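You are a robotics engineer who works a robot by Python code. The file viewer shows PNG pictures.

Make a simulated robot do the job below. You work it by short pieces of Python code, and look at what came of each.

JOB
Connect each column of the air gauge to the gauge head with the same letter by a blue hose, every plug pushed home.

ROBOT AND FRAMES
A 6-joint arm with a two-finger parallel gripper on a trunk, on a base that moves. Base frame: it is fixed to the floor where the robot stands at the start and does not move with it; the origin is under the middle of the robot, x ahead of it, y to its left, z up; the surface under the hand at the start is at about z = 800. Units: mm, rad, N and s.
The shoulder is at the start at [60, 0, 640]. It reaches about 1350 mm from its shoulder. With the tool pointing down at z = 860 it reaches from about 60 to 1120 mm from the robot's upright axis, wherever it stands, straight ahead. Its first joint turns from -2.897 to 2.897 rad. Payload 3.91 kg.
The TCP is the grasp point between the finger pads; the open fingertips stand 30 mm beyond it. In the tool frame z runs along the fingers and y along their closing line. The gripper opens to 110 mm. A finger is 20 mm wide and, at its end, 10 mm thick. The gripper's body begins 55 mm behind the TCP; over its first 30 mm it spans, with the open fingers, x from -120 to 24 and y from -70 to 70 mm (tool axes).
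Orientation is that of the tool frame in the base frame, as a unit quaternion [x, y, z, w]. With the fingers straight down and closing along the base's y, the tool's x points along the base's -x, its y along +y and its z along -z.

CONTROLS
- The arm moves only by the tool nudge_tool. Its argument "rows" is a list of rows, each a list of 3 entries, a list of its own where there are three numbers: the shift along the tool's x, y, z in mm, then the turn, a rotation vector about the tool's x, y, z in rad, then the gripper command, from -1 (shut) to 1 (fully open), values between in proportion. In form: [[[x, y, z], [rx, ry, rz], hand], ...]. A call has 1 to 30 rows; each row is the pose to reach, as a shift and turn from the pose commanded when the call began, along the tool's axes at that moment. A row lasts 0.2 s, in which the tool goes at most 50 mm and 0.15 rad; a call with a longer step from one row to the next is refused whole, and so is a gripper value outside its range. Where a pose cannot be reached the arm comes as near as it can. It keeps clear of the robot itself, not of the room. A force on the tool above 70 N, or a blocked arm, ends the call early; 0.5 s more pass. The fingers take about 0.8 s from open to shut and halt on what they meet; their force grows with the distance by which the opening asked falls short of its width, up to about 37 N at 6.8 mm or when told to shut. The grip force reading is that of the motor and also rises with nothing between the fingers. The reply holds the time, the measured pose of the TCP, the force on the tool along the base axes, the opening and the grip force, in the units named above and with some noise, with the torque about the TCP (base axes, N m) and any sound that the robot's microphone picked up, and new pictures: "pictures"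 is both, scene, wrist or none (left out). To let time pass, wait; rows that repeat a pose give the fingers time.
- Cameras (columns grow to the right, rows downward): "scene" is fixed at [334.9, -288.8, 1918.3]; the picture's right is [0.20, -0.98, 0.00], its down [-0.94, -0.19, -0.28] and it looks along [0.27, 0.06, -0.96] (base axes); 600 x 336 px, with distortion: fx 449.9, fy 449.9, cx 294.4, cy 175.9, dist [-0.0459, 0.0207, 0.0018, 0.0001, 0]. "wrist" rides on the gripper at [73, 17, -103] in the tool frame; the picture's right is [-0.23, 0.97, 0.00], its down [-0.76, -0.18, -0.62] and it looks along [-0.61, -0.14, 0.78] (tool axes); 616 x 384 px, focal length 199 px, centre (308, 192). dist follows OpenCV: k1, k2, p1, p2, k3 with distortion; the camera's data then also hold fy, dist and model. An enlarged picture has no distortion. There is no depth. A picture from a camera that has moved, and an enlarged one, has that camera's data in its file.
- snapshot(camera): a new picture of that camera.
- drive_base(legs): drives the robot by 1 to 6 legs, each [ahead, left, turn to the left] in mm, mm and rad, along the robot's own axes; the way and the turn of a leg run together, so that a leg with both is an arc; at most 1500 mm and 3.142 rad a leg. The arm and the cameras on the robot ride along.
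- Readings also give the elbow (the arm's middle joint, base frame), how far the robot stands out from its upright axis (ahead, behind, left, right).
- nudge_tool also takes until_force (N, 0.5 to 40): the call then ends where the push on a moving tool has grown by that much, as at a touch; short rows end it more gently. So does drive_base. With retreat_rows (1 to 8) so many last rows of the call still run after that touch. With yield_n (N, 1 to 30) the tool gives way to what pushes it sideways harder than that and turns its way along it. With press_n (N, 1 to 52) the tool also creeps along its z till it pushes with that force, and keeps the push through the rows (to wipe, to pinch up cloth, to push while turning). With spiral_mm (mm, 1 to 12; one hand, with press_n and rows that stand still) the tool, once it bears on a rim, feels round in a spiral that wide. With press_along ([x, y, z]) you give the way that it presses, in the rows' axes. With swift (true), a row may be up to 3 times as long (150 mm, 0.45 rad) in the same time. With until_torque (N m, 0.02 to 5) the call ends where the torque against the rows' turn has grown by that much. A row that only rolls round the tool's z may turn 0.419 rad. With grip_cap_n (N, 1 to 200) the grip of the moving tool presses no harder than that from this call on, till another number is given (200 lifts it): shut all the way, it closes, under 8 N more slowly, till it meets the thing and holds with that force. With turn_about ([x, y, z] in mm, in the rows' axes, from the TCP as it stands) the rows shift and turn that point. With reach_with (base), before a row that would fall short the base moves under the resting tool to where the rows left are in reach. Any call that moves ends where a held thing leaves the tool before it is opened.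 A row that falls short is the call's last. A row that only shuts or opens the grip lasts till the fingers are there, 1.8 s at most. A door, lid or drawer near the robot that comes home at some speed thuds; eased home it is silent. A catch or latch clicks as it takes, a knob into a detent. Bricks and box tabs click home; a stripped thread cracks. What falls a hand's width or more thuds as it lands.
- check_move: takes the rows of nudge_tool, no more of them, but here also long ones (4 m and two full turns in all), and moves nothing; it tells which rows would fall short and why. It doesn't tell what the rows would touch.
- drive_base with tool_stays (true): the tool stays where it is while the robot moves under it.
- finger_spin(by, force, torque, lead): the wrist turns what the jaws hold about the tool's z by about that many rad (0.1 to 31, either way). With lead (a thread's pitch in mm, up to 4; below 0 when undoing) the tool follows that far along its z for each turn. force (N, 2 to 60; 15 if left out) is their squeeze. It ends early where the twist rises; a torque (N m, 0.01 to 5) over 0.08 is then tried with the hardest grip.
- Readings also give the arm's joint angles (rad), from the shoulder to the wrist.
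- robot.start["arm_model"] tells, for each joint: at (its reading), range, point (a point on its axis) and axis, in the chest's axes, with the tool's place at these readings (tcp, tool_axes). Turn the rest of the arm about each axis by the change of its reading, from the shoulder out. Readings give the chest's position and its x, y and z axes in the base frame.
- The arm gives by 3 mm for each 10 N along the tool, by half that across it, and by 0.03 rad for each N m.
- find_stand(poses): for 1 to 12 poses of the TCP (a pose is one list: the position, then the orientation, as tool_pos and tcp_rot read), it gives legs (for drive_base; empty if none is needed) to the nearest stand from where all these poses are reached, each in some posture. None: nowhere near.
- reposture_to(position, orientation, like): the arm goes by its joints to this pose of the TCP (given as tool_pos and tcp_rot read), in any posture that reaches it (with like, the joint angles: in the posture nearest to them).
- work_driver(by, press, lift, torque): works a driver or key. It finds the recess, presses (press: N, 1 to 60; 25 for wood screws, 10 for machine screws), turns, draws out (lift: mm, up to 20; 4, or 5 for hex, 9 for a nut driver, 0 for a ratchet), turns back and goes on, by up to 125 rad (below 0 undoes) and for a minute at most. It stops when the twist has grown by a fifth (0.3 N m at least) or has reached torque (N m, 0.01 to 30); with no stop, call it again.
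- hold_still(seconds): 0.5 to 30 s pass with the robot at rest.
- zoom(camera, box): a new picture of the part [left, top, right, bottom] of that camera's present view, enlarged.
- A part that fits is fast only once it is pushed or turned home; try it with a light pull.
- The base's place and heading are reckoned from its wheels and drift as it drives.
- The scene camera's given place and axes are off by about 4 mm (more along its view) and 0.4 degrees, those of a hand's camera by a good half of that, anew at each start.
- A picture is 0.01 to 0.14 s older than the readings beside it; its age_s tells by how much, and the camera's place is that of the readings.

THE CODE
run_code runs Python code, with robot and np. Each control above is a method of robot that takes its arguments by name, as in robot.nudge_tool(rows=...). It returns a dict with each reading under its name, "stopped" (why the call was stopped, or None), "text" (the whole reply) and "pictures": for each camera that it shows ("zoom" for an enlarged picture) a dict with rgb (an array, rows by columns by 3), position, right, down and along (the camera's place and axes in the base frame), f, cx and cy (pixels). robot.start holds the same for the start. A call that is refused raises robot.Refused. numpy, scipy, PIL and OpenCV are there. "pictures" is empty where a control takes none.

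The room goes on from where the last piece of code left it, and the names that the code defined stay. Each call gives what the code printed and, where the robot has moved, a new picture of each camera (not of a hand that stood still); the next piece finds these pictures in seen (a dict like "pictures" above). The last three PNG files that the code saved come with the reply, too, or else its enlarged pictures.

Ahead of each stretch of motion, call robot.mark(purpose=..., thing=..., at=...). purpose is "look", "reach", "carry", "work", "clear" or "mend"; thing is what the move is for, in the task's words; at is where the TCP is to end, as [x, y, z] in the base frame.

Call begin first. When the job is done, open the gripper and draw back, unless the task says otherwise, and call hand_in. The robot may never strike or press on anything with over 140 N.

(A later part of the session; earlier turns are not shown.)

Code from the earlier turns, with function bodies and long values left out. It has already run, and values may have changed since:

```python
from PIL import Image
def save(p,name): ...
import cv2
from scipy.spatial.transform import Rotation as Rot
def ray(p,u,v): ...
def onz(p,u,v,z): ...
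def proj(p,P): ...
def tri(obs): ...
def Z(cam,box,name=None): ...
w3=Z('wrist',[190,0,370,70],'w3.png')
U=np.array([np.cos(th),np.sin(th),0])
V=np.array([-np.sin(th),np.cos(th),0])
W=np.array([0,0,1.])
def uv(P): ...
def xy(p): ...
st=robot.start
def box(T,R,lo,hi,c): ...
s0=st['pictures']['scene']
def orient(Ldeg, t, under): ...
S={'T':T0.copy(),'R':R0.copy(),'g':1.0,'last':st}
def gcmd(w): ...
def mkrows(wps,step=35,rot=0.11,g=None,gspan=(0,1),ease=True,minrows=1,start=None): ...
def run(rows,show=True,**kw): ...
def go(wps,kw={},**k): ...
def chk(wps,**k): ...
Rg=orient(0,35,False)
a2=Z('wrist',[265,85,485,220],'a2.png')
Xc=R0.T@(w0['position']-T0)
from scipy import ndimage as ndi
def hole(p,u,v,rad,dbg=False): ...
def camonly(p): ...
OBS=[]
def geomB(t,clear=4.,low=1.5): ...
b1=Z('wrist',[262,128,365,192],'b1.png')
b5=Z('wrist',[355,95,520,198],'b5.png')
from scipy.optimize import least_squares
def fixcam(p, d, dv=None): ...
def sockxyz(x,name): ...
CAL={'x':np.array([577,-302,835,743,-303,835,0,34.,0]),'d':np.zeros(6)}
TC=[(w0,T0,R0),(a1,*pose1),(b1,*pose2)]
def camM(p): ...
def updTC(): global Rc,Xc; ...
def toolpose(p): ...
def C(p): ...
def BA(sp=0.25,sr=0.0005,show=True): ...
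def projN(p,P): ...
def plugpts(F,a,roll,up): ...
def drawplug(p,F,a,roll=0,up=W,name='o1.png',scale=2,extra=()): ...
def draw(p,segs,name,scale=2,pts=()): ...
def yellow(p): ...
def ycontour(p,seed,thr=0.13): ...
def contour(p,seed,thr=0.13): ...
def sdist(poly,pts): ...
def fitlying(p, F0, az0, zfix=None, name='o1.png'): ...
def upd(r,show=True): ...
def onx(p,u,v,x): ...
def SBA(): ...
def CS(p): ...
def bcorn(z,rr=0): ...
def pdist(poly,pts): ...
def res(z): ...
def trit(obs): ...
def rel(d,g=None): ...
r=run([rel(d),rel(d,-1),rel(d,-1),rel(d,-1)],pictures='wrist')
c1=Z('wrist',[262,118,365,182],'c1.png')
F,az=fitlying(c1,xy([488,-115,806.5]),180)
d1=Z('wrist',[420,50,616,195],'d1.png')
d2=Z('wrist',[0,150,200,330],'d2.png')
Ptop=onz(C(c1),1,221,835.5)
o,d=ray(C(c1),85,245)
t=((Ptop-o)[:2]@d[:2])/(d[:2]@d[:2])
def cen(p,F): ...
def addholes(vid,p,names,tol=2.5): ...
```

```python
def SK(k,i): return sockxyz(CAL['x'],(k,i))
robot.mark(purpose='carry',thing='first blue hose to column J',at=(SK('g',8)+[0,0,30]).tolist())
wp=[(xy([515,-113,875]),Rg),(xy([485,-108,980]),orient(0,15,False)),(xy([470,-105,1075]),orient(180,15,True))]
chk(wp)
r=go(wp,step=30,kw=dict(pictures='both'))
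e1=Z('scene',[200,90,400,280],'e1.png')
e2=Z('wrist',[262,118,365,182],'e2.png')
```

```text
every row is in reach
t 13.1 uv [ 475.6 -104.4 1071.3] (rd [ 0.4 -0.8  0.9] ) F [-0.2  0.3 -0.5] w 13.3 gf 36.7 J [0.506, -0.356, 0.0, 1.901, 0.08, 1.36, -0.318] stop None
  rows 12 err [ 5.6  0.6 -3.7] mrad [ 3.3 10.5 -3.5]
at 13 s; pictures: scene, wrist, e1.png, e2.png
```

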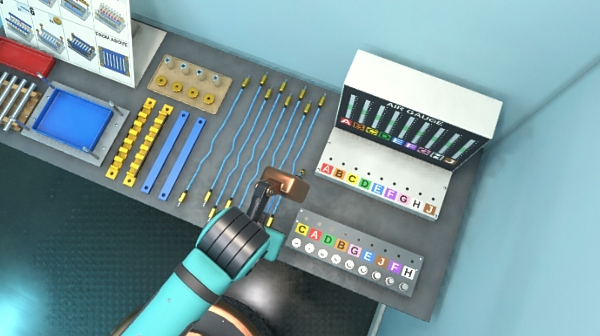

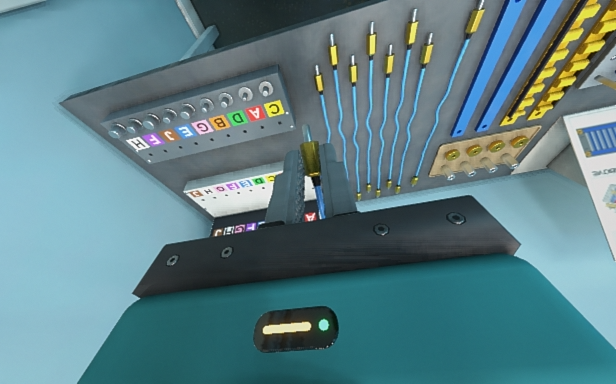

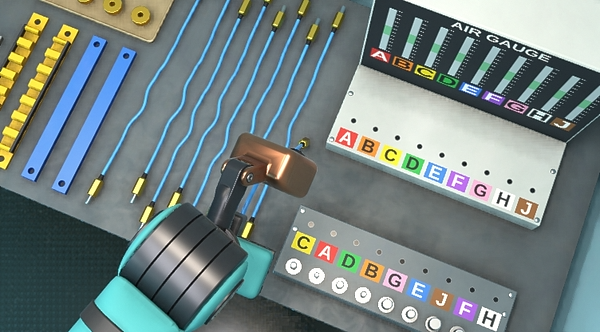

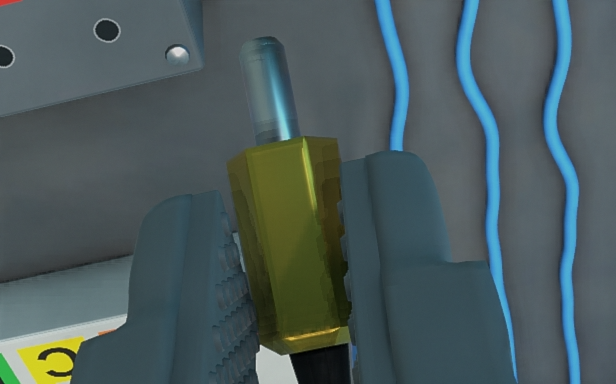

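```python
def survey(vid,names,quiet=True,tol=3.5):
    w=robot.snapshot(camera='wrist')['pictures']['wrist']; q=C(w); todo=[]
    for nm in names:
        P=sockxyz(CAL['x'],nm)
        if (P-q['position'])@q['along']<40: continue
        c=proj(q,P)
        if 10<c[0]<606 and 10<c[1]<374: todo.append((nm,c))
    n=0; import io,contextlib
    while todo:
        c0=todo[0][1]; grp=[t for t in todo if abs(t[1][0]-c0[0])<72 and abs(t[1][1]-c0[1])<36]
        cs=np.array([t[1] for t in grp]); m=(cs.min(0)+cs.max(0))/2
        x0=np.clip(m[0]-51.5,0,616-103); y0=np.clip(m[1]-32,0,384-64)
        p=Z('wrist',[x0,y0,x0+103,y0+64])
        buf=io.StringIO()
        with contextlib.redirect_stdout(buf): n+=addholes(vid,p,[t[0] for t in grp],tol)
        if not quiet: print(buf.getvalue(),end='')
        todo=[t for t in todo if not any(t is g_ for g_ in grp)]
    return n
ALL=[(k,i) for k in 'hg' for i in range(9)]
print(survey(4,ALL,quiet=False))
BA(sp=0.6,sr=0.001)
e3=Z('scene',[255,140,345,215],'e3.png')
e4=Z('wrist',[230,150,390,250],'e4.png')
pose4=(S['T'].copy(),S['R'].copy())
```

```text
('h', 0) off [0.1 1.1] size 0.93 0.92 ok
('h', 1) off [0.  1.2] size 0.93 0.92 ok
('h', 2) off [-0.   1.4] size 0.93 0.91 ok
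('h', 3) off [-0.1  1.6] size 0.93 0.91 ok
('h', 4) off [-0.1  1.8] size 0.94 0.90 ok
('h', 5) off [-0.2  1.9] size 0.93 0.89 ok
('h', 6) off [-0.3  2.2] size 0.95 0.89 ok
('h', 7) off [-0.3  2.3] size 0.94 0.88 ok
('h', 8) off [-0.5  2.6] size 0.94 0.88 ok
('g', 3) off [-0.9  1.4] size 1.01 1.01 ok
('g', 4) off [-0.9  1.5] size 1.01 1.00 ok
('g', 5) off [-1.   1.7] size 1.01 1.00 ok
('g', 6) off [-1.1  2. ] size 1.02 1.01 ok
('g', 7) off [-1.2  2.2] size 1.02 1.01 ok
('g', 8) off [-1.3  2.4] size 1.03 1.01 ok
15
x,d [ 574.12 -304.25  835.31  739.17 -304.01  834.9     2.92   34.      2.62   -1.88   -0.67   -0.22    3.28   -0.93    0.08    1.  ]
sd  [0.62 0.69 1.07 0.81 0.72 1.36 1.7  0.07 1.99 0.28 0.37 0.85 2.27 1.15 1.61 0.22]
rms px 0.10033537564941125 fing [-0.13 -0.3   0.04  0.2  -0.59  0.1   0.32 -0.72]
0 [-0.17 -0.05 -0.29  0.41  0.2   0.18]
1 [-0.18 -0.03  0.16 -0.32  0.2  -0.49]
2 [ 0.21  0.86 -0.48  0.29 -0.02 -0.7 ]
3 [ 0.45 -0.26  0.11 -0.03 -0.19  0.34]
4 [-0.31 -0.46  0.5  -1.    0.05  0.38]
at 13 s; pictures: e3.png, e4.png
```

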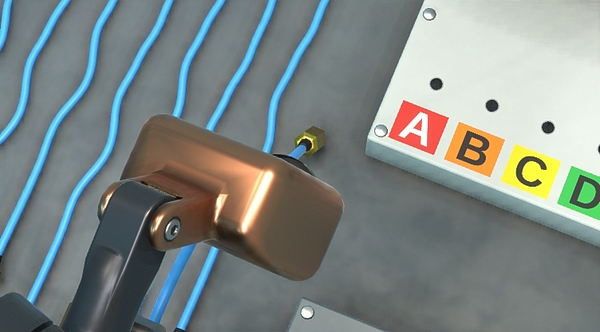

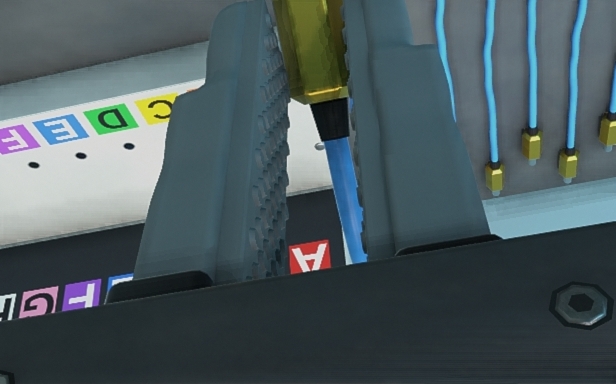

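```python
SBA()
e5=Z('scene',[292,162,312,182],'e5.png')
q=CS(e3); print(e3['f'],e5['f'])
for z in (820,850,880,910,940): 
    P=onz(q,312,140,z); print(uv(P), 15*e5['f']/((P-q['position'])@q['along']))
for pt in [(182,255),(160,310)]: print([uv(onz(q,*pt,z)) for z in (1080,1110)])
print('boot end',uv(S['T']+S['R']@(np.array([8.5,0,39.6])-34*np.array([np.cos(.611),0,np.sin(.611)]))))
c=contour(e5,(300,166)); print(len(c)); r_=cv2.minAreaRect(c.astype(np.float32)); print(r_)
```

```text
scene [-2.9  1.5 -1.7 -9.4 -0.3 -0.2] 0.33571175920106494
1991.6 6572.5
[ 685.  -113.4  820. ] 86.09954314662198
[ 676.7 -116.2  850. ] 88.51462491446402
[ 668.4 -119.   880. ] 91.06910221283266
[ 660.2 -121.8  910. ] 93.77540229068332
[ 651.9 -124.6  940. ] 96.64747484143918
[array([ 543.8, -105.5, 1080. ]), array([ 538. , -109.5, 1110. ])]
[array([ 518. , -106.4, 1080. ]), array([ 513.1, -110.3, 1110. ])]
boot end [ 499.4 -104.4 1056.7]
174
((308.04669189453125, 163.17330932617188), (76.66666412353516, 107.26668548583984), 53.13010025024414)
at 13 s; pictures: e5.png
```

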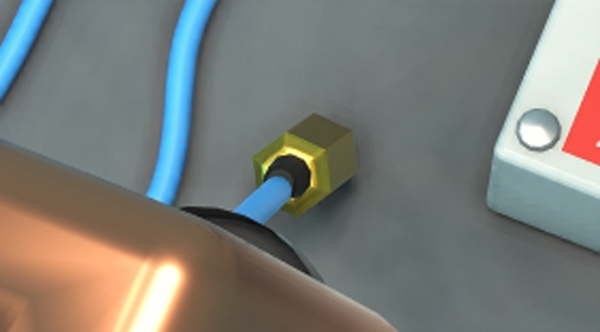

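```python
wp=[(xy([470,-160,1080]),orient(172,40,True)),(xy([500,-250,1060]),orient(155,55,True))]
chk(wp)
r=go(wp,step=28,kw=dict(pictures='both'))
f1=Z('scene',[260,120,460,300],'f1.png')
print(survey(5,ALL)); BA(sp=0.6,sr=0.001); pose5=(S['T'].copy(),S['R'].copy())
```

```text
every row is in reach
t 15.8 uv [ 500.7 -251.6 1062.2] (rd [-3.1 -0.2 -0.2] ) F [ 0.1  0.4 -0.6] w 13.3 gf 36.9 J [0.789, -0.429, 0.0, 2.117, 0.269, 0.511, -0.332] stop None
  rows 10 err [ 0.7 -1.6  2.2] mrad [-1.6 -3.   3.6]
10
x,d [ 574.89 -304.02  835.79  739.95 -303.62  835.46    4.56   33.98    3.85   -2.05   -0.66   -0.79    1.79    0.3    -1.29    1.06]
sd  [0.48 0.61 0.78 0.66 0.61 0.99 1.27 0.07 1.52 0.27 0.33 0.56 1.89 0.87 1.25 0.22]
rms px 0.1116367316672541 fing [-0.07 -0.66  0.15 -0.04 -0.75  0.13  0.48 -1.01]
0 [-0.24  0.02 -0.33  0.71  0.29 -0.01]
1 [-0.19  0.04  0.23 -0.43  0.24 -0.49]
2 [ 0.39  1.06 -0.42  0.07 -0.05 -0.53]
3 [ 0.71 -0.13  0.11 -0.12 -0.24  0.52]
4 [ 0.28 -0.67  0.13 -0.41  0.11  0.21]
5 [-1.02 -0.22  0.28 -0.82 -0.01 -0.  ]
at 16 s; pictures: scene, wrist, f1.png
```

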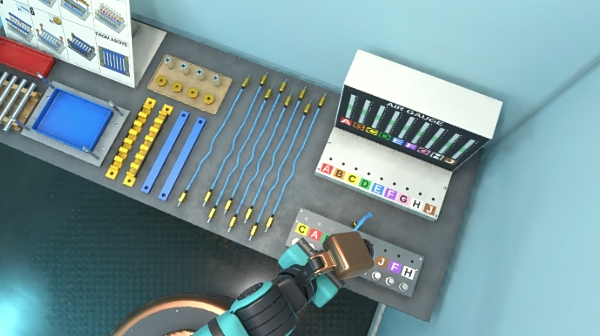

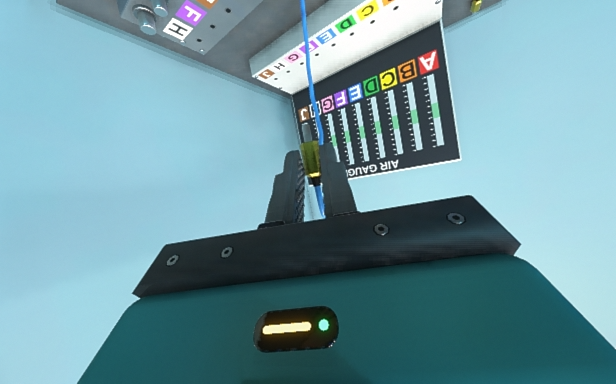

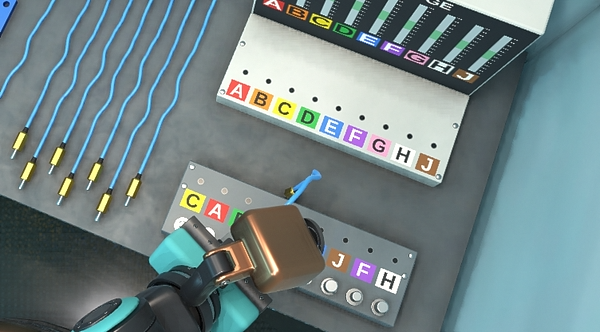

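```python
f2=Z('scene',[335,195,395,250],'f2.png')
f3=Z('wrist',[230,0,400,230],'f3.png')
f4=Z('scene',[335,195,395,250],'f4.png')
print(f2['f'],f2['age_s'])
```

```text
2708.1 0.095
at 16 s; pictures: f2.png, f3.png, f4.png
```

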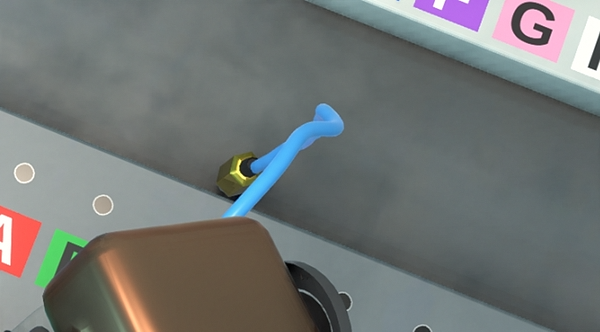

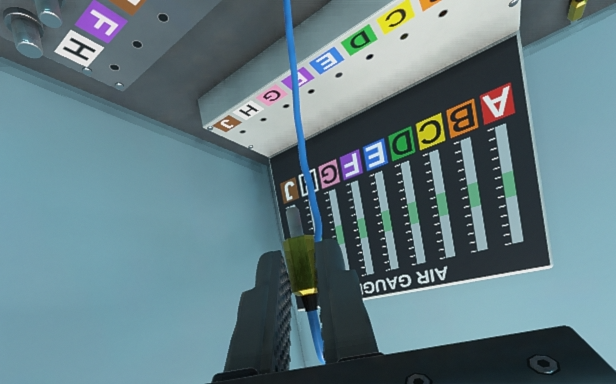

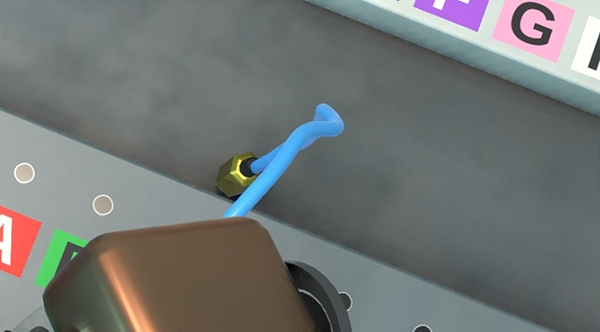

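```python
q=CS(f2)
for z in (870,900,930,960): 
    P=onz(q,236,174,z); print(uv(P), 15*f2['f']/((P-q['position'])@q['along']), proj(C(f3),P+[0,0,60]))
print(cv2.minAreaRect(contour(f2,(228,180)).astype(np.float32)))
for z in (1000,1030,1060,1090): P=onz(q,332,120,z); print(uv(P),proj(C(f3),P))
AM=st['arm_model']; CH=np.array(st['chest position']); CA=np.array(st['chest axes']).T
JI=[0,1,3,4,5,6]
def FK(qj):
    Rr=np.eye(3); tt=np.zeros(3); pts=[]
    for j in JI:
        a=np.array(AM['axis'][j]); p=np.array(AM['point'][j]); pts.append(CH+CA@(Rr@p+tt))
        Rj=Rot.from_rotvec(a/np.linalg.norm(a)*(qj[j]-AM['at'][j])).as_matrix()
        tt=tt+Rr@(p-Rj@p); Rr=Rr@Rj
    return CH+CA@(Rr@np.array(AM['tcp'])+tt), CA@Rr@np.array(AM['tool_axes']).T, pts
def IK(T,R,q0=None):
    q0=np.array(S['last']['joint angles'] if q0 is None else q0,float)
    def res(z):
        qq=q0.copy(); qq[JI]=z; t,r,_=FK(qq); return np.r_[(t-T)/100,Rot.from_matrix(r@R.T).as_rotvec()]
    s=least_squares(res,q0[JI]); qq=q0.copy(); qq[JI]=s.x; return qq
t,r_,pts=FK(r['joint angles']); print(t-S['T'])
with np.printoptions(precision=2):
  for nm,T,R in [('g8',xy([724,-420,865]),orient(129,55,True)),('g0',xy([724,-150,865]),orient(129,55,True)),('valley',xy([660,-215,833]),orient(-80,20,False)),('h8',xy([550,-440,865]),orient(180,65,True)),('h6',xy([550,-372,865]),orient(180,65,True)),('h0',xy([550,-168,865]),orient(180,65,True))]:
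    qq=IK(T,R); print(nm,qq,'elbow',uv(FK(qq)[2][2]).round(),'wrist',uv(FK(qq)[2][4]).round())
```

```text
[ 599.2 -279.   870. ] 38.38360660219323 [307.4  99.3]
[ 593.  -277.3  900. ] 39.51306403024783 [313.4 140.8]
[ 586.8 -275.5  930. ] 40.711006398104686 [319.6 184.2]
[ 580.6 -273.7  960. ] 41.98385735841501 [326.1 229.5]
((238.80206298828125, 172.57337951660156), (30.979333877563477, 47.17069625854492), 46.273067474365234)
[ 602.5 -295.3 1000. ] [308.3 212.7]
[ 595.3 -292.7 1030. ] [314.2 253.5]
[ 588.1 -290.1 1060. ] [320.3 296.5]
[ 580.9 -287.6 1090. ] [326.9 341.8]
[-5.5  0.3  0.4]
g8 [ 0.69  0.16  0.    1.94 -1.22  0.35  1.43] elbow [ 181.  -55. 1217.] wrist [ 618. -289.  983.]
g0 [ 0.25  0.04  0.    2.08 -1.25  0.69  1.73] elbow [ 129.    7. 1230.] wrist [618. -19. 983.]
valley [0.64 0.2  0.   1.79 0.29 1.36 0.86] elbow [ 206.  -60. 1211.] wrist [ 672. -284. 1026.]
h8 [ 1.17  0.04  0.    2.14  1.5   0.85 -2.02] elbow [  98.  -48. 1230.] wrist [ 364. -440.  952.]
h6 [ 1.09 -0.04  0.    2.24  1.55  0.79 -2.03] elbow [  70.   -4. 1234.] wrist [ 364. -372.  952.]
h0 [ 0.72 -0.29  0.    2.45  1.77  0.48 -2.03] elbow [ -49.   74. 1221.] wrist [ 364. -168.  952.]
at 16 s; pictures: none, as the robot has not moved
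```

```python
def jpath(wps,**k):
    rows=mkrows(wps,**k); qq=None; out=[]
    for rw in rows:
        qq=IK(S['T']+S['R']@rw[0],S['R']@Rot.from_rotvec(rw[1]).as_matrix(),qq); out.append(qq[JI])
    out=np.array(out)
    with np.printoptions(precision=2): print('n',len(rows),'min',out.min(0),'max',out.max(0),'maxstep',abs(np.diff(out,axis=0)).max(0))
    return out
wp=[(xy([545,-185,1068]),orient(155,52,True)),(xy([560,-150,1050]),orient(153,48,True)),(xy([575,-215,1020]),orient(148,45,True)),(xy([620,-300,990]),orient(140,45,True))]
jpath(wp,step=20)
r=go(wp,step=20,kw=dict(pictures='both'))
f1=Z('scene',[260,120,460,300],'f1.png')
print(survey(6,ALL)); BA(sp=0.6,sr=0.001); pose6=(S['T'].copy(),S['R'].copy())
```

```text
n 17 min [ 0.44 -0.42  1.98 -0.33  0.51 -0.26] max [ 0.76 -0.14  2.11  0.22  0.65  0.46] maxstep [0.06 0.03 0.02 0.09 0.04 0.13]
t 20.1 uv [ 621.3 -300.   988.1] (rd [-2.9 -0.1  2. ] ) F [-0.6 -0.   0.3] w 13.3 gf 37.2 J [0.648, -0.152, 0.0, 1.983, -0.335, 0.565, 0.457] stop None
  rows 17 err [ 1.3 -0.  -1.9] mrad [-3.7  5.5 -0.8]
9
x,d [ 575.16 -304.26  834.86  740.32 -303.66  834.2     5.24   34.      4.17   -2.13   -0.38   -0.36    3.43    0.73   -1.88    1.01]
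sd  [0.41 0.52 0.64 0.56 0.53 0.79 1.11 0.06 1.3  0.26 0.29 0.46 1.48 0.81 1.1  0.21]
rms px 0.13061760541642325 fing [ 0.06 -1.01  0.25 -0.34 -0.56 -0.02  0.39 -1.17]
1 [ 0.06  0.06  0.26 -0.52  0.06 -0.26]
2 [ 0.48  1.26 -0.44 -0.07 -0.05 -0.27]
3 [ 0.74  0.02  0.01 -0.15 -0.22  0.64]
4 [ 0.37 -0.78  0.04 -0.19  0.65  0.27]
5 [-0.83 -0.23 -0.15 -0.67  0.74  0.18]
6 [-1.   -0.24  0.87 -0.73 -1.52 -0.56]
at 21 s; pictures: scene, wrist, f1.png
```

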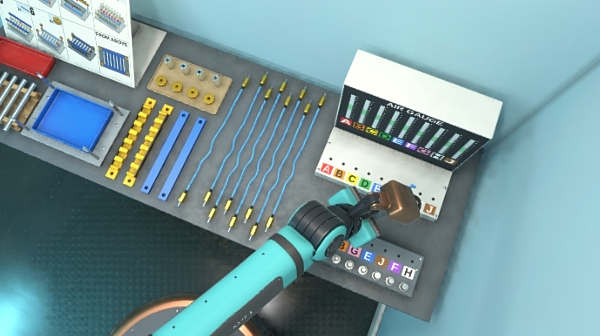

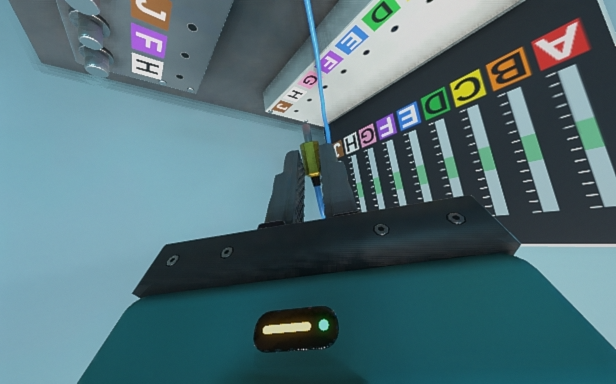

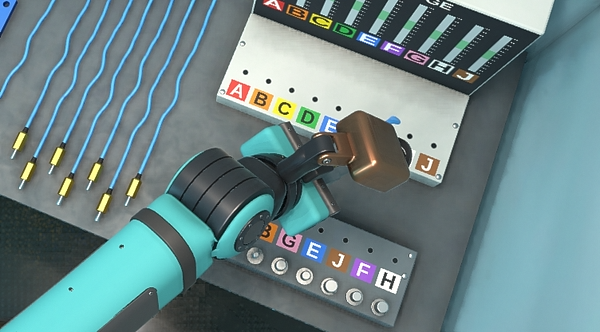

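```python
f2=Z('scene',[310,160,440,260],'f2.png')
f3=Z('wrist',[220,0,420,160],'f3.png')
print(r['wrist_force'],r['wrist_torque'], r['text'][-300:])
for pt in [(305,1),(313,50),(322,100),(328,140)]:
    o,d=ray(C(S['w']),*pt); print(pt,[uv(o+d*t) for t in (150,200,250)])
```

```text
[-0.6, 0.1, 0.3] [0.03, 0.0, 0.0] .335, 0.565, 0.457]
elbow: [23.7, 25.5, 1235.1]
joints allow a turn about the tool's z of: [2.443, -3.491]
robot x, y, heading: [-1.0, -0.5, 0.002]
stands out: [582.0, 305.0, 305.0, 488.0]
chest position: [62.0, -1.3, 639.7]
chest axes: [[1.0, 0.0, -0.0022], [0.0, 1.0, 0.001], [0.0022, -0.001, 1.0]]
(305, 1) [array([ 607.1, -268.5,  894.9]), array([ 631.5, -288.7,  856.2]), array([ 655.9, -308.9,  817.5])]
(313, 50) [array([ 619.3, -279. ,  910.2]), array([ 647.8, -302.7,  876.6]), array([ 676.3, -326.4,  843.1])]
(322, 100) [array([ 632.7, -289.9,  933.2]), array([ 665.6, -317.2,  907.3]), array([ 698.5, -344.5,  881.4])]
(328, 140) [array([ 641.3, -297.9,  957.5]), array([ 677.1, -327.9,  939.7]), array([ 712.9, -358. ,  921.9])]
at 21 s; pictures: f2.png, f3.png
```

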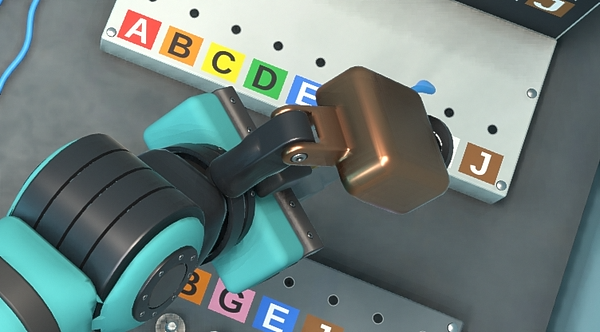

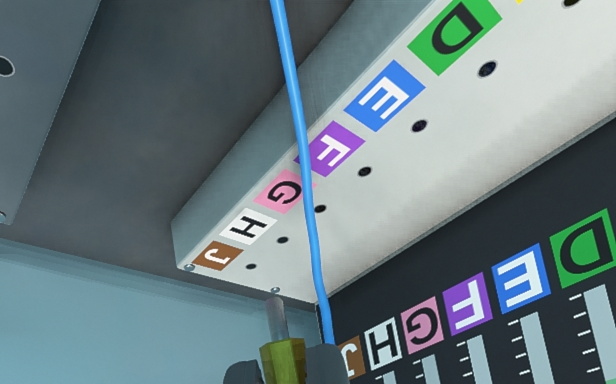

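```python
robot.mark(purpose='mend',thing='lay the free end of the first hose to the left',at=xy([622,-262,1092]).tolist())
wp=[(xy([612,-290,1065]),orient(175,45,True)),(xy([622,-262,1092]),orient(255,35,True))]
jpath(wp,step=20,rot=0.12); chk(wp,step=20,rot=0.12)
r=go(wp,step=20,rot=0.12,kw=dict(pictures='both'))
f1=Z('scene',[250,110,450,290],'f1.png')
print(survey(7,ALL)); BA(sp=0.6,sr=0.001); pose7=(S['T'].copy(),S['R'].copy())
```

```text
n 19 min [ 0.65 -0.17  1.48 -0.26  0.56 -1.88] max [0.88 0.11 1.97 0.7  1.76 0.36] maxstep [0.03 0.03 0.03 0.2  0.09 0.27]
every row is in reach
t 24.8 uv [ 617.2 -262.6 1092.6] (rd [1.3 1.  0.2] ) F [ 0.6  0.  -0.9] w 13.3 gf 36.7 J [0.829, 0.098, 0.0, 1.487, 0.581, 1.765, -1.894] stop None
  rows 19 err [-4.8 -0.6  0.6] mrad [ 2.4 -5.2  0.5]
3
x,d [ 575.34 -304.76  834.5   740.61 -304.19  833.89    5.4    34.04    4.74   -2.19   -0.53   -0.04    2.72    0.52   -2.07    0.97]
sd  [0.37 0.42 0.56 0.48 0.41 0.69 1.09 0.05 1.26 0.25 0.28 0.4  1.32 0.8  1.04 0.21]
rms px 0.13615036771912734 fing [ 0.35 -1.1   0.49 -0.4  -0.29 -0.07  0.42 -1.2 ]
2 [ 0.55  1.04 -0.41  0.04 -0.12 -0.33]
3 [ 0.82 -0.13  0.04 -0.06 -0.27  0.63]
4 [ 0.18 -0.79  0.04 -0.24  0.95  0.16]
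5 [-1.07 -0.21 -0.29 -0.62  0.98  0.26]
6 [-1.06 -0.32  0.74 -0.66 -1.59 -0.42]
7 [ 0.41  0.42  0.09  0.48 -0.41 -0.39]
at 25 s; pictures: scene, wrist, f1.png
```

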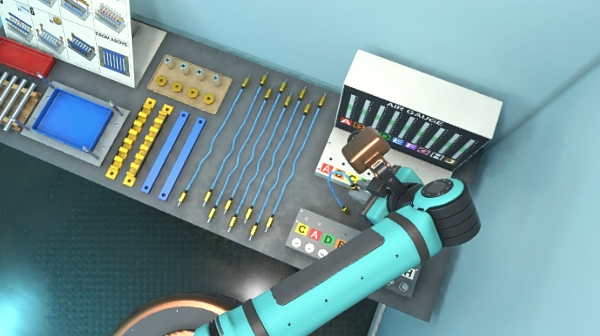

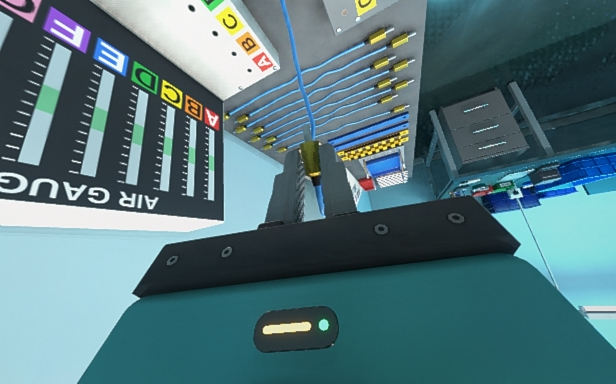

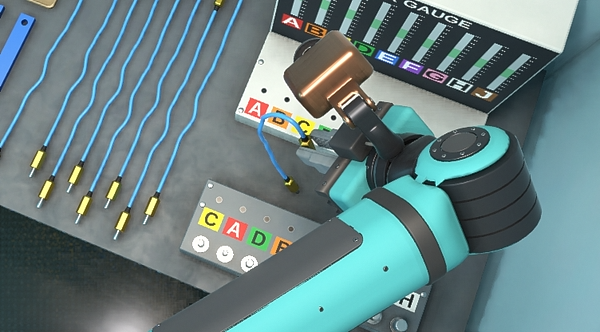

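```python
f2=Z('scene',[315,160,385,225],'f2.png')
f3=Z('wrist',[220,0,420,160],'f3.png')
f4=Z('scene',[338,200,358,220],'f4.png')
q=CS(f4); c=contour(f4,(300,166)); print(cv2.minAreaRect(c.astype(np.float32)),f4['f'])
for z in (810,830,860,890): 
    P=onz(q,*c.mean(0),z); print(uv(P), 15*f4['f']/((P-q['position'])@q['along']))
```

```text
((266.39996337890625, 173.081787109375), (139.4854278564453, 83.73139953613281), 55.97224044799805) 6572.5
[ 636.1 -249.4  810. ] 87.37293617536382
[ 631.5 -248.8  830. ] 88.97681070976002
[ 624.7 -247.9  860. ] 91.49615525450547
[ 617.8 -247.   890. ] 94.16232568292935
at 25 s; pictures: f2.png, f3.png, f4.png
```

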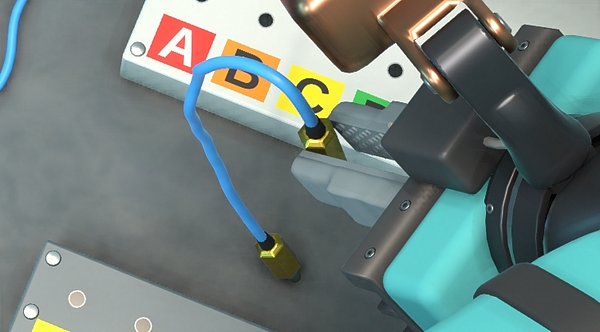

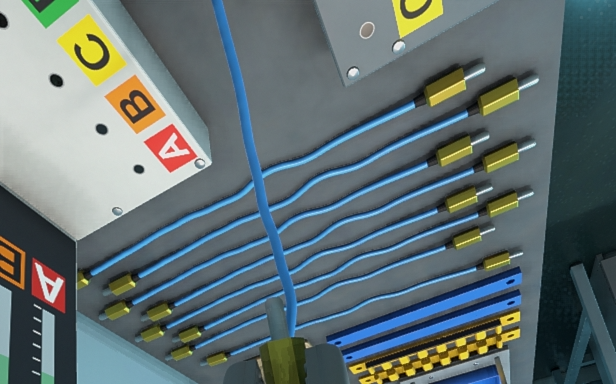

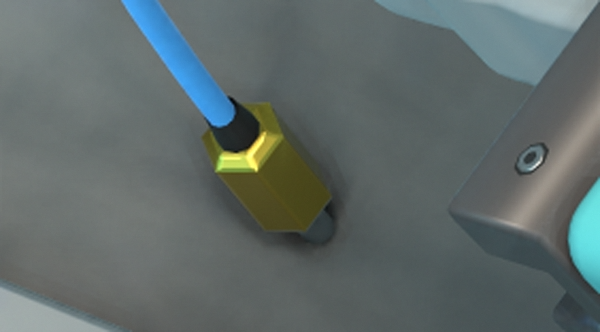

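```python
wp=[(xy([628,-235,1132]),orient(258,22,True)),(xy([632,-212,1130]),orient(260,15,True))]
r=go(wp,step=12,kw=dict(pictures='scene'))
f2=Z('scene',[285,130,385,225],'f2.png')
```

```text
t 26.8 uv [ 633.2 -211.8 1130.2] (rd [1.2 0.  1.2] ) F [-0.1  0.2 -1. ] w 13.3 gf 37.2 J [0.649, 0.07, 0.0, 1.396, 0.253, 1.745, -1.819] stop None
  rows 8 err [1.2 0.2 0.2] mrad [1.  5.  4.3]
at 27 s; pictures: scene, wrist, f2.png
```

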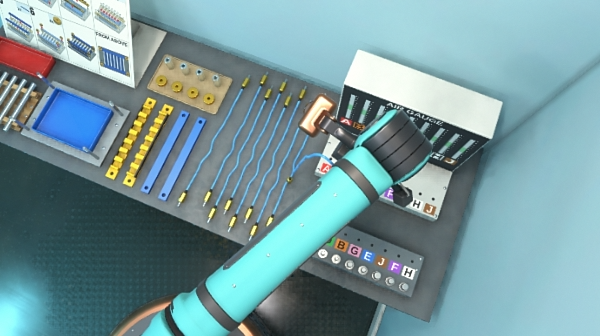

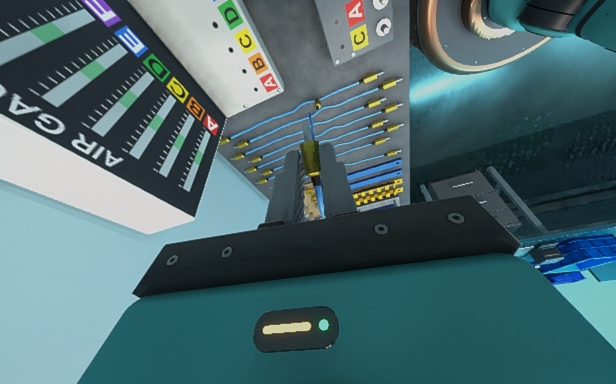

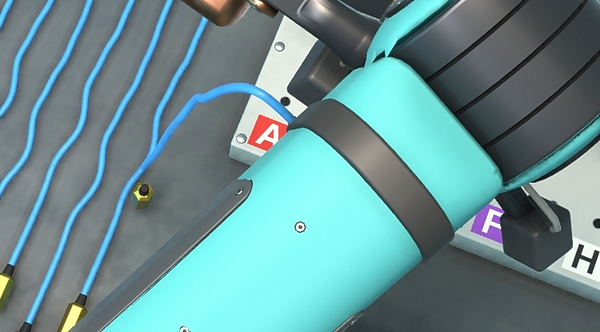

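```python
f3=Z('wrist',[268,73,371,137],'f3.png')
f4=Z('scene',[380,175,425,215],'f4.png')
f5=Z('scene',[278,168,302,192],'f5.png')
c1_=contour(f3,(300,190)); c2_=contour(f5,(300,166))
P,e=tri([(C(f3),*c1_.mean(0)),(CS(f5),*c2_.mean(0))]); print(uv(P),e)
T,R=S['T'],S['R']; q=C(f3); Mq=np.stack([q['right'],q['down'],q['along']],1)
draw(CS(f4),box(q['position'],Mq,(-15,-15,-28),(15,15,0),(255,0,0)),'o1.png')
```

```text
[641.5 -96.1 832.2] [7.9, 7.9]
at 31 s; pictures: f4.png, f5.png, o1.png
```

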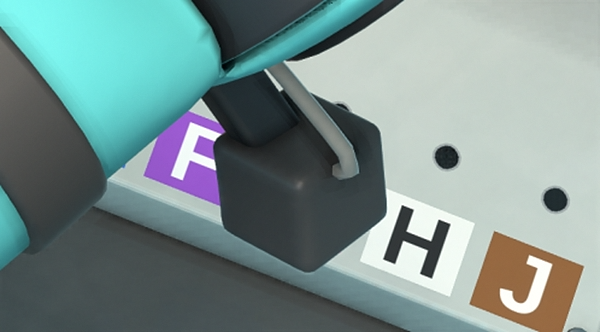

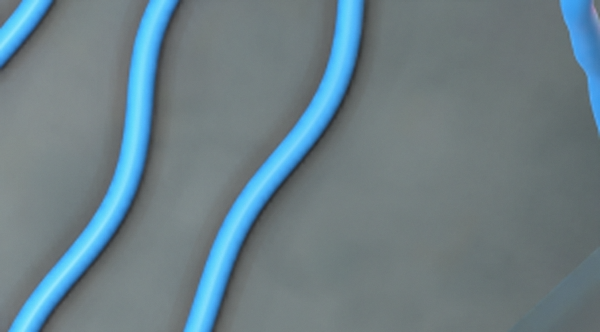

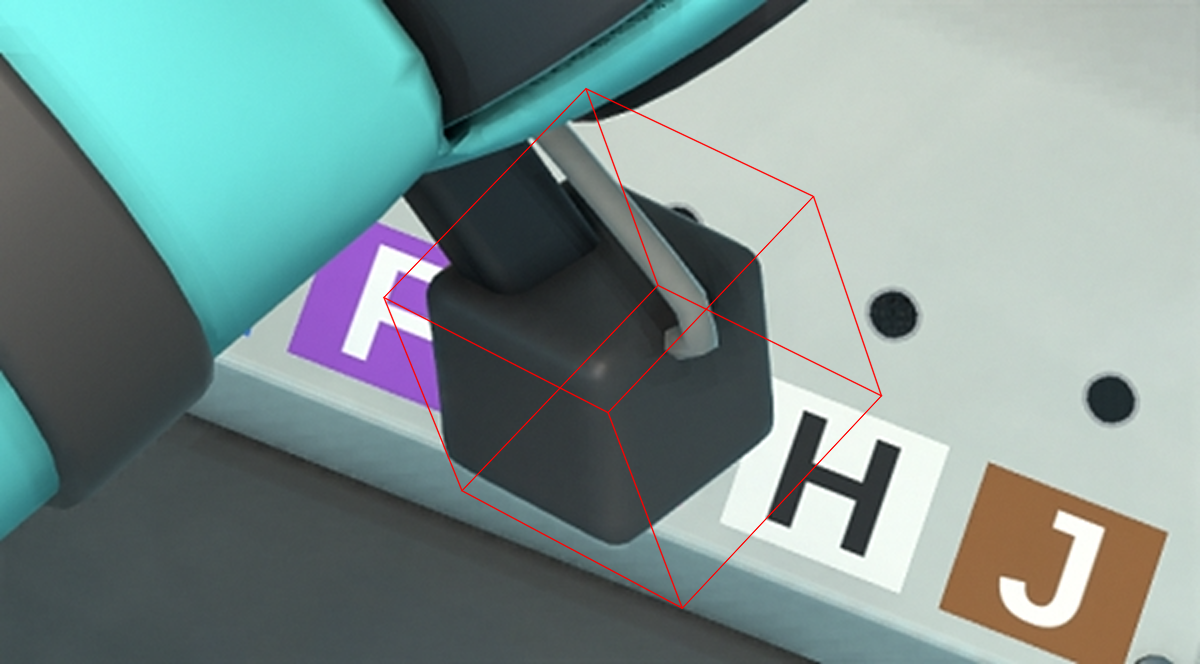

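```python
import time
def yblobs(p,minA=20):
    m=ndi.binary_opening(yellow(p)>0.16); lab,n=ndi.label(m)
    return [(np.array(ndi.center_of_mass(lab==i))[::-1]+.5,(lab==i).sum()) for i in range(1,n+1) if (lab==i).sum()>minA]
for i in range(6):
    p=Z('scene',[275,155,335,215],'s%d.png'%(i%3))
    print([ (uv(onz(CS(p),*c,840)).round(),a) for c,a in yblobs(p,100)])
```

```text
[(array([ 711., -163.,  840.]), np.int64(1500)), (array([539., -38., 840.]), np.int64(258))]
[(array([ 711., -163.,  840.]), np.int64(1501)), (array([ 643., -135.,  840.]), np.int64(749)), (array([539., -38., 840.]), np.int64(258))]
[(array([ 711., -163.,  840.]), np.int64(1503)), (array([ 630., -110.,  840.]), np.int64(650)), (array([539., -38., 840.]), np.int64(258))]
[(array([ 711., -163.,  840.]), np.int64(1502)), (array([ 639., -126.,  840.]), np.int64(743)), (array([539., -38., 840.]), np.int64(258))]
[(array([ 710., -163.,  840.]), np.int64(1504)), (array([ 656., -146.,  840.]), np.int64(136)), (array([539., -38., 840.]), np.int64(258))]
[(array([ 711., -163.,  840.]), np.int64(1503)), (array([ 652., -142.,  840.]), np.int64(632)), (array([539., -38., 840.]), np.int64(258))]
at 36 s; pictures: s0.png, s1.png, s2.png
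```

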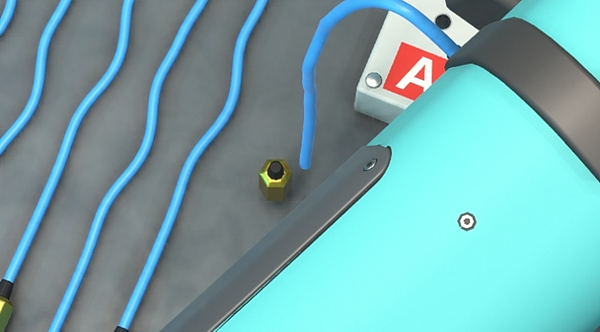

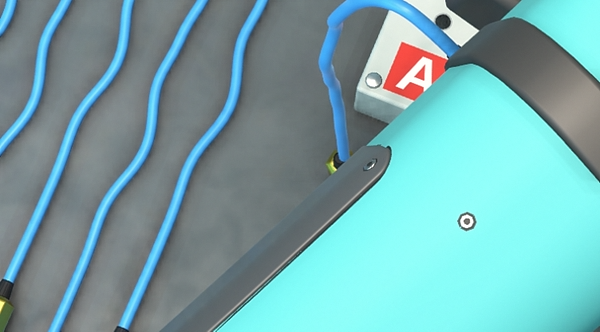

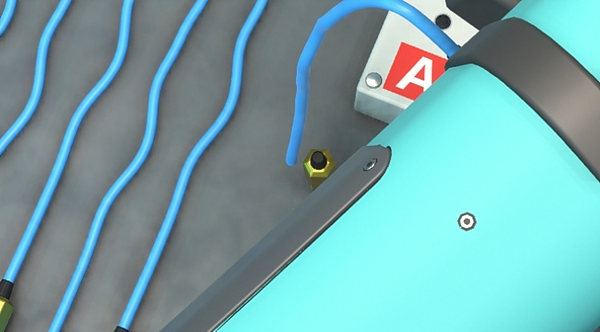

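```python
sc=CS(s0)
for pt in [(505,140),(545,108),(590,73)]:
    o,d=ray(sc,*pt); o=uv(o); d=uv(d); print([ (o+d*(u_-o[0])/d[0]).round() for u_ in (945,965,1000)])
for pt in [(430,320),(480,160),(150,205),(300,78)]: print(uv(onz(sc,*pt,803)))
robot.mark(purpose='carry',thing='first blue hose to column J',at=(SK('g',8)+[0,0,30]).tolist())
wp=[(xy([635,-232,1095]),orient(261,13,True)),(xy([642,-300,1035]),orient(262,10,True)),(xy([655,-385,965]),orient(258,10,True))]
jpath(wp,step=18)
r=go(wp,step=18,kw=dict(pictures='both'))
f2=Z('scene',[285,130,425,245],'f2.png')
```

```text
[array([ 945., -556.,  865.]), array([ 965., -568.,  827.]), array([1000., -589.,  762.])]
[array([ 945., -554., 1058.]), array([ 965., -566., 1028.]), array([1000., -587.,  974.])]
[array([ 945., -554., 1210.]), array([ 965., -566., 1185.]), array([1000., -587., 1140.])]
[ 466.  -530.7  803. ]
[ 897.9 -529.   803. ]
[459.1 213.6 803. ]
[935.4  -2.9 803. ]
n 15 min [ 0.65  0.08  1.4   0.16  1.49 -2.01] max [ 0.83  0.24  1.5   0.25  1.73 -1.83] maxstep [0.02 0.02 0.02 0.02 0.03 0.02]
t 39.9 uv [ 654.6 -387.1  966.4] (rd [0.6 1.3 1.9] ) F [-0.  -0.3  0.8] w 13.3 gf 36.8 J [0.829, 0.225, 0.0, 1.492, 0.157, 1.489, -2.012] stop None
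  rows 15 err [-0.4 -2.1  1.4] mrad [-4.8 -1.7 -0.1]
at 40 s; pictures: scene, wrist, f2.png
```

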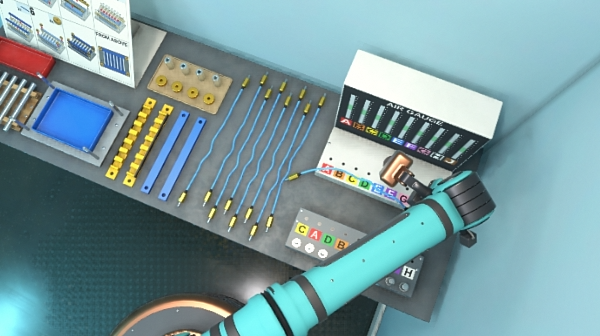

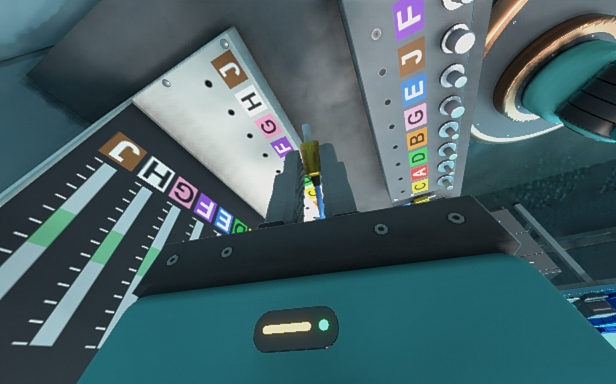

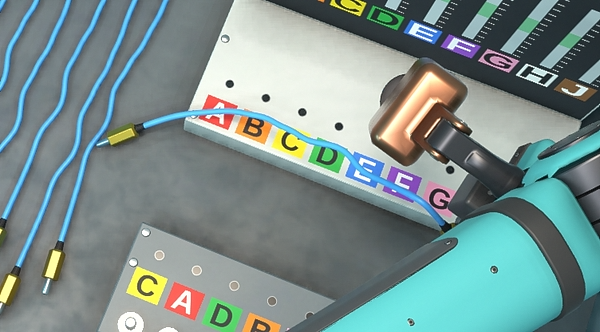

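```python
print(survey(8,ALL)); BA(sp=0.6,sr=0.001); pose8=(S['T'].copy(),S['R'].copy())
updTC(); print(Xc)
print(np.array([uv(T-toolpose(p)[0]) for p,T,R in TC]))
h1=Z('wrist',[262,118,365,182],'h1.png')
h2=Z('wrist',[262,158,365,222],'h2.png')
```

```text
15
x,d [ 575.39 -305.19  834.45  740.56 -304.48  834.5     3.84   34.04    3.04   -2.43   -0.61   -0.13    0.86    0.44   -0.11    0.96]
sd  [0.32 0.34 0.47 0.39 0.35 0.52 0.91 0.04 0.99 0.24 0.27 0.38 0.87 0.75 0.75 0.22]
rms px 0.19455425242983504 fing [ 0.89 -1.56  0.96 -1.   -0.07 -0.47  0.71 -1.33]
3 [ 1.01 -0.17 -0.17  0.23 -0.34  0.75]
4 [-0.39 -0.92  0.16 -0.24  0.86  0.86]
5 [-1.73 -0.18 -0.22 -0.46  0.92  0.1 ]
6 [-1.2  -0.35  1.03 -0.19 -1.25 -0.82]
7 [ 0.57  0.06  0.11  0.18 -0.54 -0.55]
8 [ 0.76  0.87 -0.14  1.7  -0.51 -1.45]
[  72.5   17.  -104.3]
[[-1.1  0.8 -1.6]
 [ 0.5  0.7 -0. ]
 [-0.9  1.1 -1. ]
 [-0.4 -0.8  0.6]
 [-0.5 -0.1 -0.4]
 [ 0.4 -1.   1. ]
 [ 0.2 -0.3 -1.1]
 [ 0.4  0.2 -0. ]
 [-2.2  0.4 -0.9]
 [-1.9  0.4  1.2]
 [ 0.5  1.6 -0.6]
 [ 0.2  0.2  0.3]
 [-0.4  1.4  1. ]]
at 40 s; pictures: h1.png, h2.png
```

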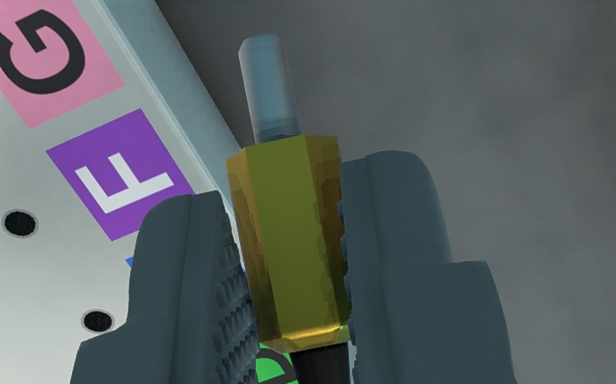

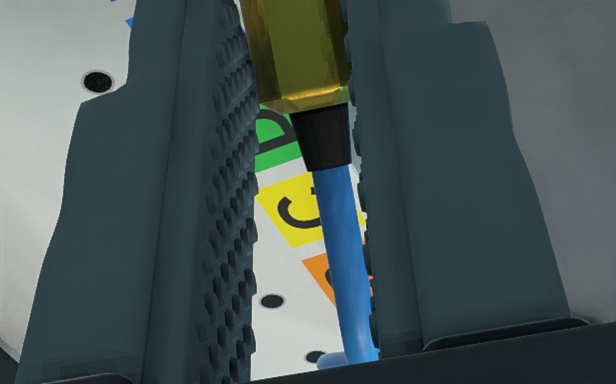

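```python
DIM=dict(R=7.5,L=24.,Lc=26.,Rc=5.2,rp=2.9,Lp=14.2,cp=1.0,rb0=4.0,rb1=2.85,Lb=34.)
def edges(cam,F,a,roll,up,D):
    # sampled visible edge points and tangents
    e2=up-a*(up@a); e2/=np.linalg.norm(e2); e1=np.cross(e2,a); P=[];Tn=[];K=[]
    rad=lambda t:np.cos(t)*e1+np.sin(t)*e2
    ang=roll+np.arange(7)*np.pi/3
    vis=[ (cam-(F+D['R']*0.866*rad(t+np.pi/6)))@rad(t+np.pi/6)>0 for t in ang[:6]]
    def seg(A,Bb,n,k):
        for s in (np.arange(n)+1)/(n+1): P.append(A+(Bb-A)*s); Tn.append(Bb-A); K.append(k)
    for i in range(6):
        v0=F+D['R']*rad(ang[i]); v1=F+D['R']*rad(ang[i+1])
        if vis[i] or vis[i-1]: seg(v0,v0-D['L']*a,14,('l',i))
        if vis[i]:
            seg(v0,v1,7,('f',i)); seg(v0-D['L']*a,v1-D['L']*a,5,('r',i))
            seg(F-D['Lc']*a+D['Rc']*rad(ang[i]),F-D['Lc']*a+D['Rc']*rad(ang[i+1]),4,('c',i))
    w=cam-F; w=w-a*(w@a); w/=np.linalg.norm(w); sd=np.cross(a,w)
    for sg in(-1,1):
        seg(F+1.5*a+sg*D['rp']*sd,F+(D['Lp']-1.5)*a+sg*D['rp']*sd,10,('p',sg))
        seg(F-(D['Lc']+.5)*a+sg*D['rb0']*sd,F-(D['Lb']-.5)*a+sg*D['rb1']*sd,5,('b',sg))
    tp=F+D['Lp']*a; rr=D['rp']-D['cp']; sgn=1 if (cam-tp)@a<0 else -1
    for t in np.linspace(-.7,.7,6): P.append(tp+rr*(sgn*np.cos(t)*w+np.sin(t)*sd)); Tn.append(sd); K.append(('t',0))
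    for t in np.linspace(-.7,.7,5): P.append(F-D['Lb']*a+D['rb1']*(np.cos(t)*w+np.sin(t)*sd)); Tn.append(sd); K.append(('e',0))
    return np.array(P),np.array(Tn),K
def hidden(cam,P,T,R,w):
    o=R.T@(cam-T); Q=(P-T)@R; h=np.zeros(len(P),bool)
    for lo,hi in (((-10.5,w/2-.5,-55),(10.5,w/2+16,30.6)),((-10.5,-w/2-16,-55),(10.5,-w/2+.3,30.6)),((-26,-60,-110),(26,60,-55))):
        d=Q-o; t1=(np.array(lo)-o)/d; t2=(np.array(hi)-o)/d
        h|=(np.minimum(t1,t2).max(1)<np.minimum(np.maximum(t1,t2).min(1),1.0))
    return h
def edgefit(p,q,model,z0,prior,xs,w=None,iters=(7,4,2.5,2.5),D=None,name=None):
    im=cv2.GaussianBlur(np.log(p['rgb'].astype(np.float32)+15),(0,0),0.9); z=np.array(z0,float); cam=q['position']
    T,R=toolpose(p); H,Wd=im.shape[:2]
    for sr in iters:
        P,Tn,K=edges(cam,*model(z)); x=projN(q,P); tn=projN(q,P+1e-2*Tn/np.linalg.norm(Tn,axis=1)[:,None])-x
        tn/=np.linalg.norm(tn,axis=1)[:,None]+1e-12; N=np.stack([-tn[:,1],tn[:,0]],1)
        ok=(x[:,0]>8)&(x[:,0]<Wd-8)&(x[:,1]>8)&(x[:,1]<H-8)
        if w is not None: ok&=~hidden(cam,P,T,R,w)
        s=np.arange(-sr-.5,sr+.51,.25); prof=0
        for o in(-1.5,0,1.5):
            pts=x[:,None]+s[None,:,None]*N[:,None]+o*tn[:,None]-.5
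            prof=prof+cv2.remap(im,pts[...,0].astype(np.float32),pts[...,1].astype(np.float32),cv2.INTER_CUBIC,borderMode=cv2.BORDER_REPLICATE)/3
        g=np.linalg.norm(prof[:,4:]-prof[:,:-4],axis=2); ss=s[2:-2]
        j=(g*np.exp(-.5*(ss/sr/1.2)**2)).argmax(1); gm=g[np.arange(len(j)),j]
        ok&=(gm>0.035)&(j>0)&(j<len(ss)-1)
        off=np.array([ (lambda ww:(ww*ss).sum()/ww.sum())(np.clip(g[i]-.75*gm[i],0,None)*(abs(ss-ss[j[i]])<1.6)+1e-12) for i in range(len(j))])
        tgt=x+off[:,None]*N; K0=K
        def res(zz):
            P2,_,K2=edges(cam,*model(zz))
            if K2!=K0: return np.full(ok.sum()+len(prior(zz)),30.)
            return np.r_[((projN(q,P2)-tgt)*N).sum(1)[ok]/0.7,prior(zz)]
        nk=ok.sum()
        def loss(u):
            r=np.stack([np.log1p(u),1/(1+u),-1/(1+u)**2]); r[0,nk:]=u[nk:]; r[1,nk:]=1; r[2,nk:]=0; return r
        sol=least_squares(res,z,loss=loss,x_scale=xs,max_nfev=25); z=sol.x
    if name:
        im2=cv2.resize(p['rgb'],None,fx=2,fy=2,interpolation=cv2.INTER_CUBIC).copy(); x=projN(q,edges(cam,*model(z))[0])
        for i in range(min(len(x),len(ok))):
            cv2.circle(im2,tuple(np.round((x[i]*2-.5)*16).astype(int).tolist()),24,(255,0,0) if ok[i] else (120,120,255),-1,cv2.LINE_AA,4)
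            if ok[i]: cv2.circle(im2,tuple(np.round((tgt[i]*2-.5)*16).astype(int).tolist()),14,(0,255,0),-1,cv2.LINE_AA,4)
        Image.fromarray(im2).save(name)
    return z,float(np.median(abs(sol.fun[:nk]))*0.7),int(nk)
dirn=lambda az,el=0:(np.cos(az)*U+np.sin(az)*V)*np.cos(el)+W*np.sin(el)
names=['L','Lc','Rc','rp','Lp','rb0','rb1','Lb']
for p,u_,v_ in [(b1,488,-115),(b5,488,-58.5),(b5,521,-29),(b5,488,-2),(b5,521,26)]:
    F,az=fitlying(p,xy([u_,v_,807]),180,zfix=True,name=None); F0=F.copy()
    mdl=lambda z:(z[:3],dirn(z[3],z[4]),z[5],W,{**DIM,**dict(zip(names,z[6:]))})
    d0=np.array([DIM[n] for n in names])
    z,md,n=edgefit(p,C(p),mdl,np.r_[F,np.pi,0,0,d0],lambda z:np.r_[(z[2]-807)/10,z[4]/.2,z[5]/.2,(z[6:]-d0)/1.],[1,1,3,.03,.05,.05]+[.3]*8,name='o1.png' if p is b1 else None)
    with np.printoptions(precision=2): print(uv(z[:3]),np.degrees(z[3:6]),z[6:],round(md,2),n)
```

```text
face [ 488.5 -115.6  807. ] az 180.3 roll -8.9 medres 0.15
[ 488.99 -115.41  809.5 ] [180.34   0.34   0.96] [23.76 25.76  5.17  2.94 13.91  3.66  2.82 33.55] 0.17 139
face [488.3 -58.9 807. ] az 180.1 roll 52.3 medres 0.32
[488.45 -58.34 805.64] [179.26  -4.27   3.12] [24.21 26.42  6.01  2.98 14.66  3.84  3.03 34.09] 0.32 141
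face [522.  -29.9 807. ] az 180.7 roll 5.9 medres 0.29
[522.33 -26.88 794.99] [179.89  -0.75   9.03] [24.89 27.36  6.25  2.22 15.03  4.92  4.2  34.18] 0.3 136
face [487.9  -1.8 807. ] az 180.1 roll -3.9 medres 0.24
[486.67   1.94 798.78] [179.74  -0.26   3.26] [25.06 27.12  5.23  2.71 14.25  4.58  3.63 35.3 ] 0.26 144
face [521.9  27.  807. ] az 180.7 roll 6.2 medres 0.40
[522.    29.66 802.65] [179.65  -1.31   0.36] [23.99 26.55  5.25  2.71 14.15  4.06  3.36 34.47] 0.16 109
at 40 s; pictures: o1.png
```

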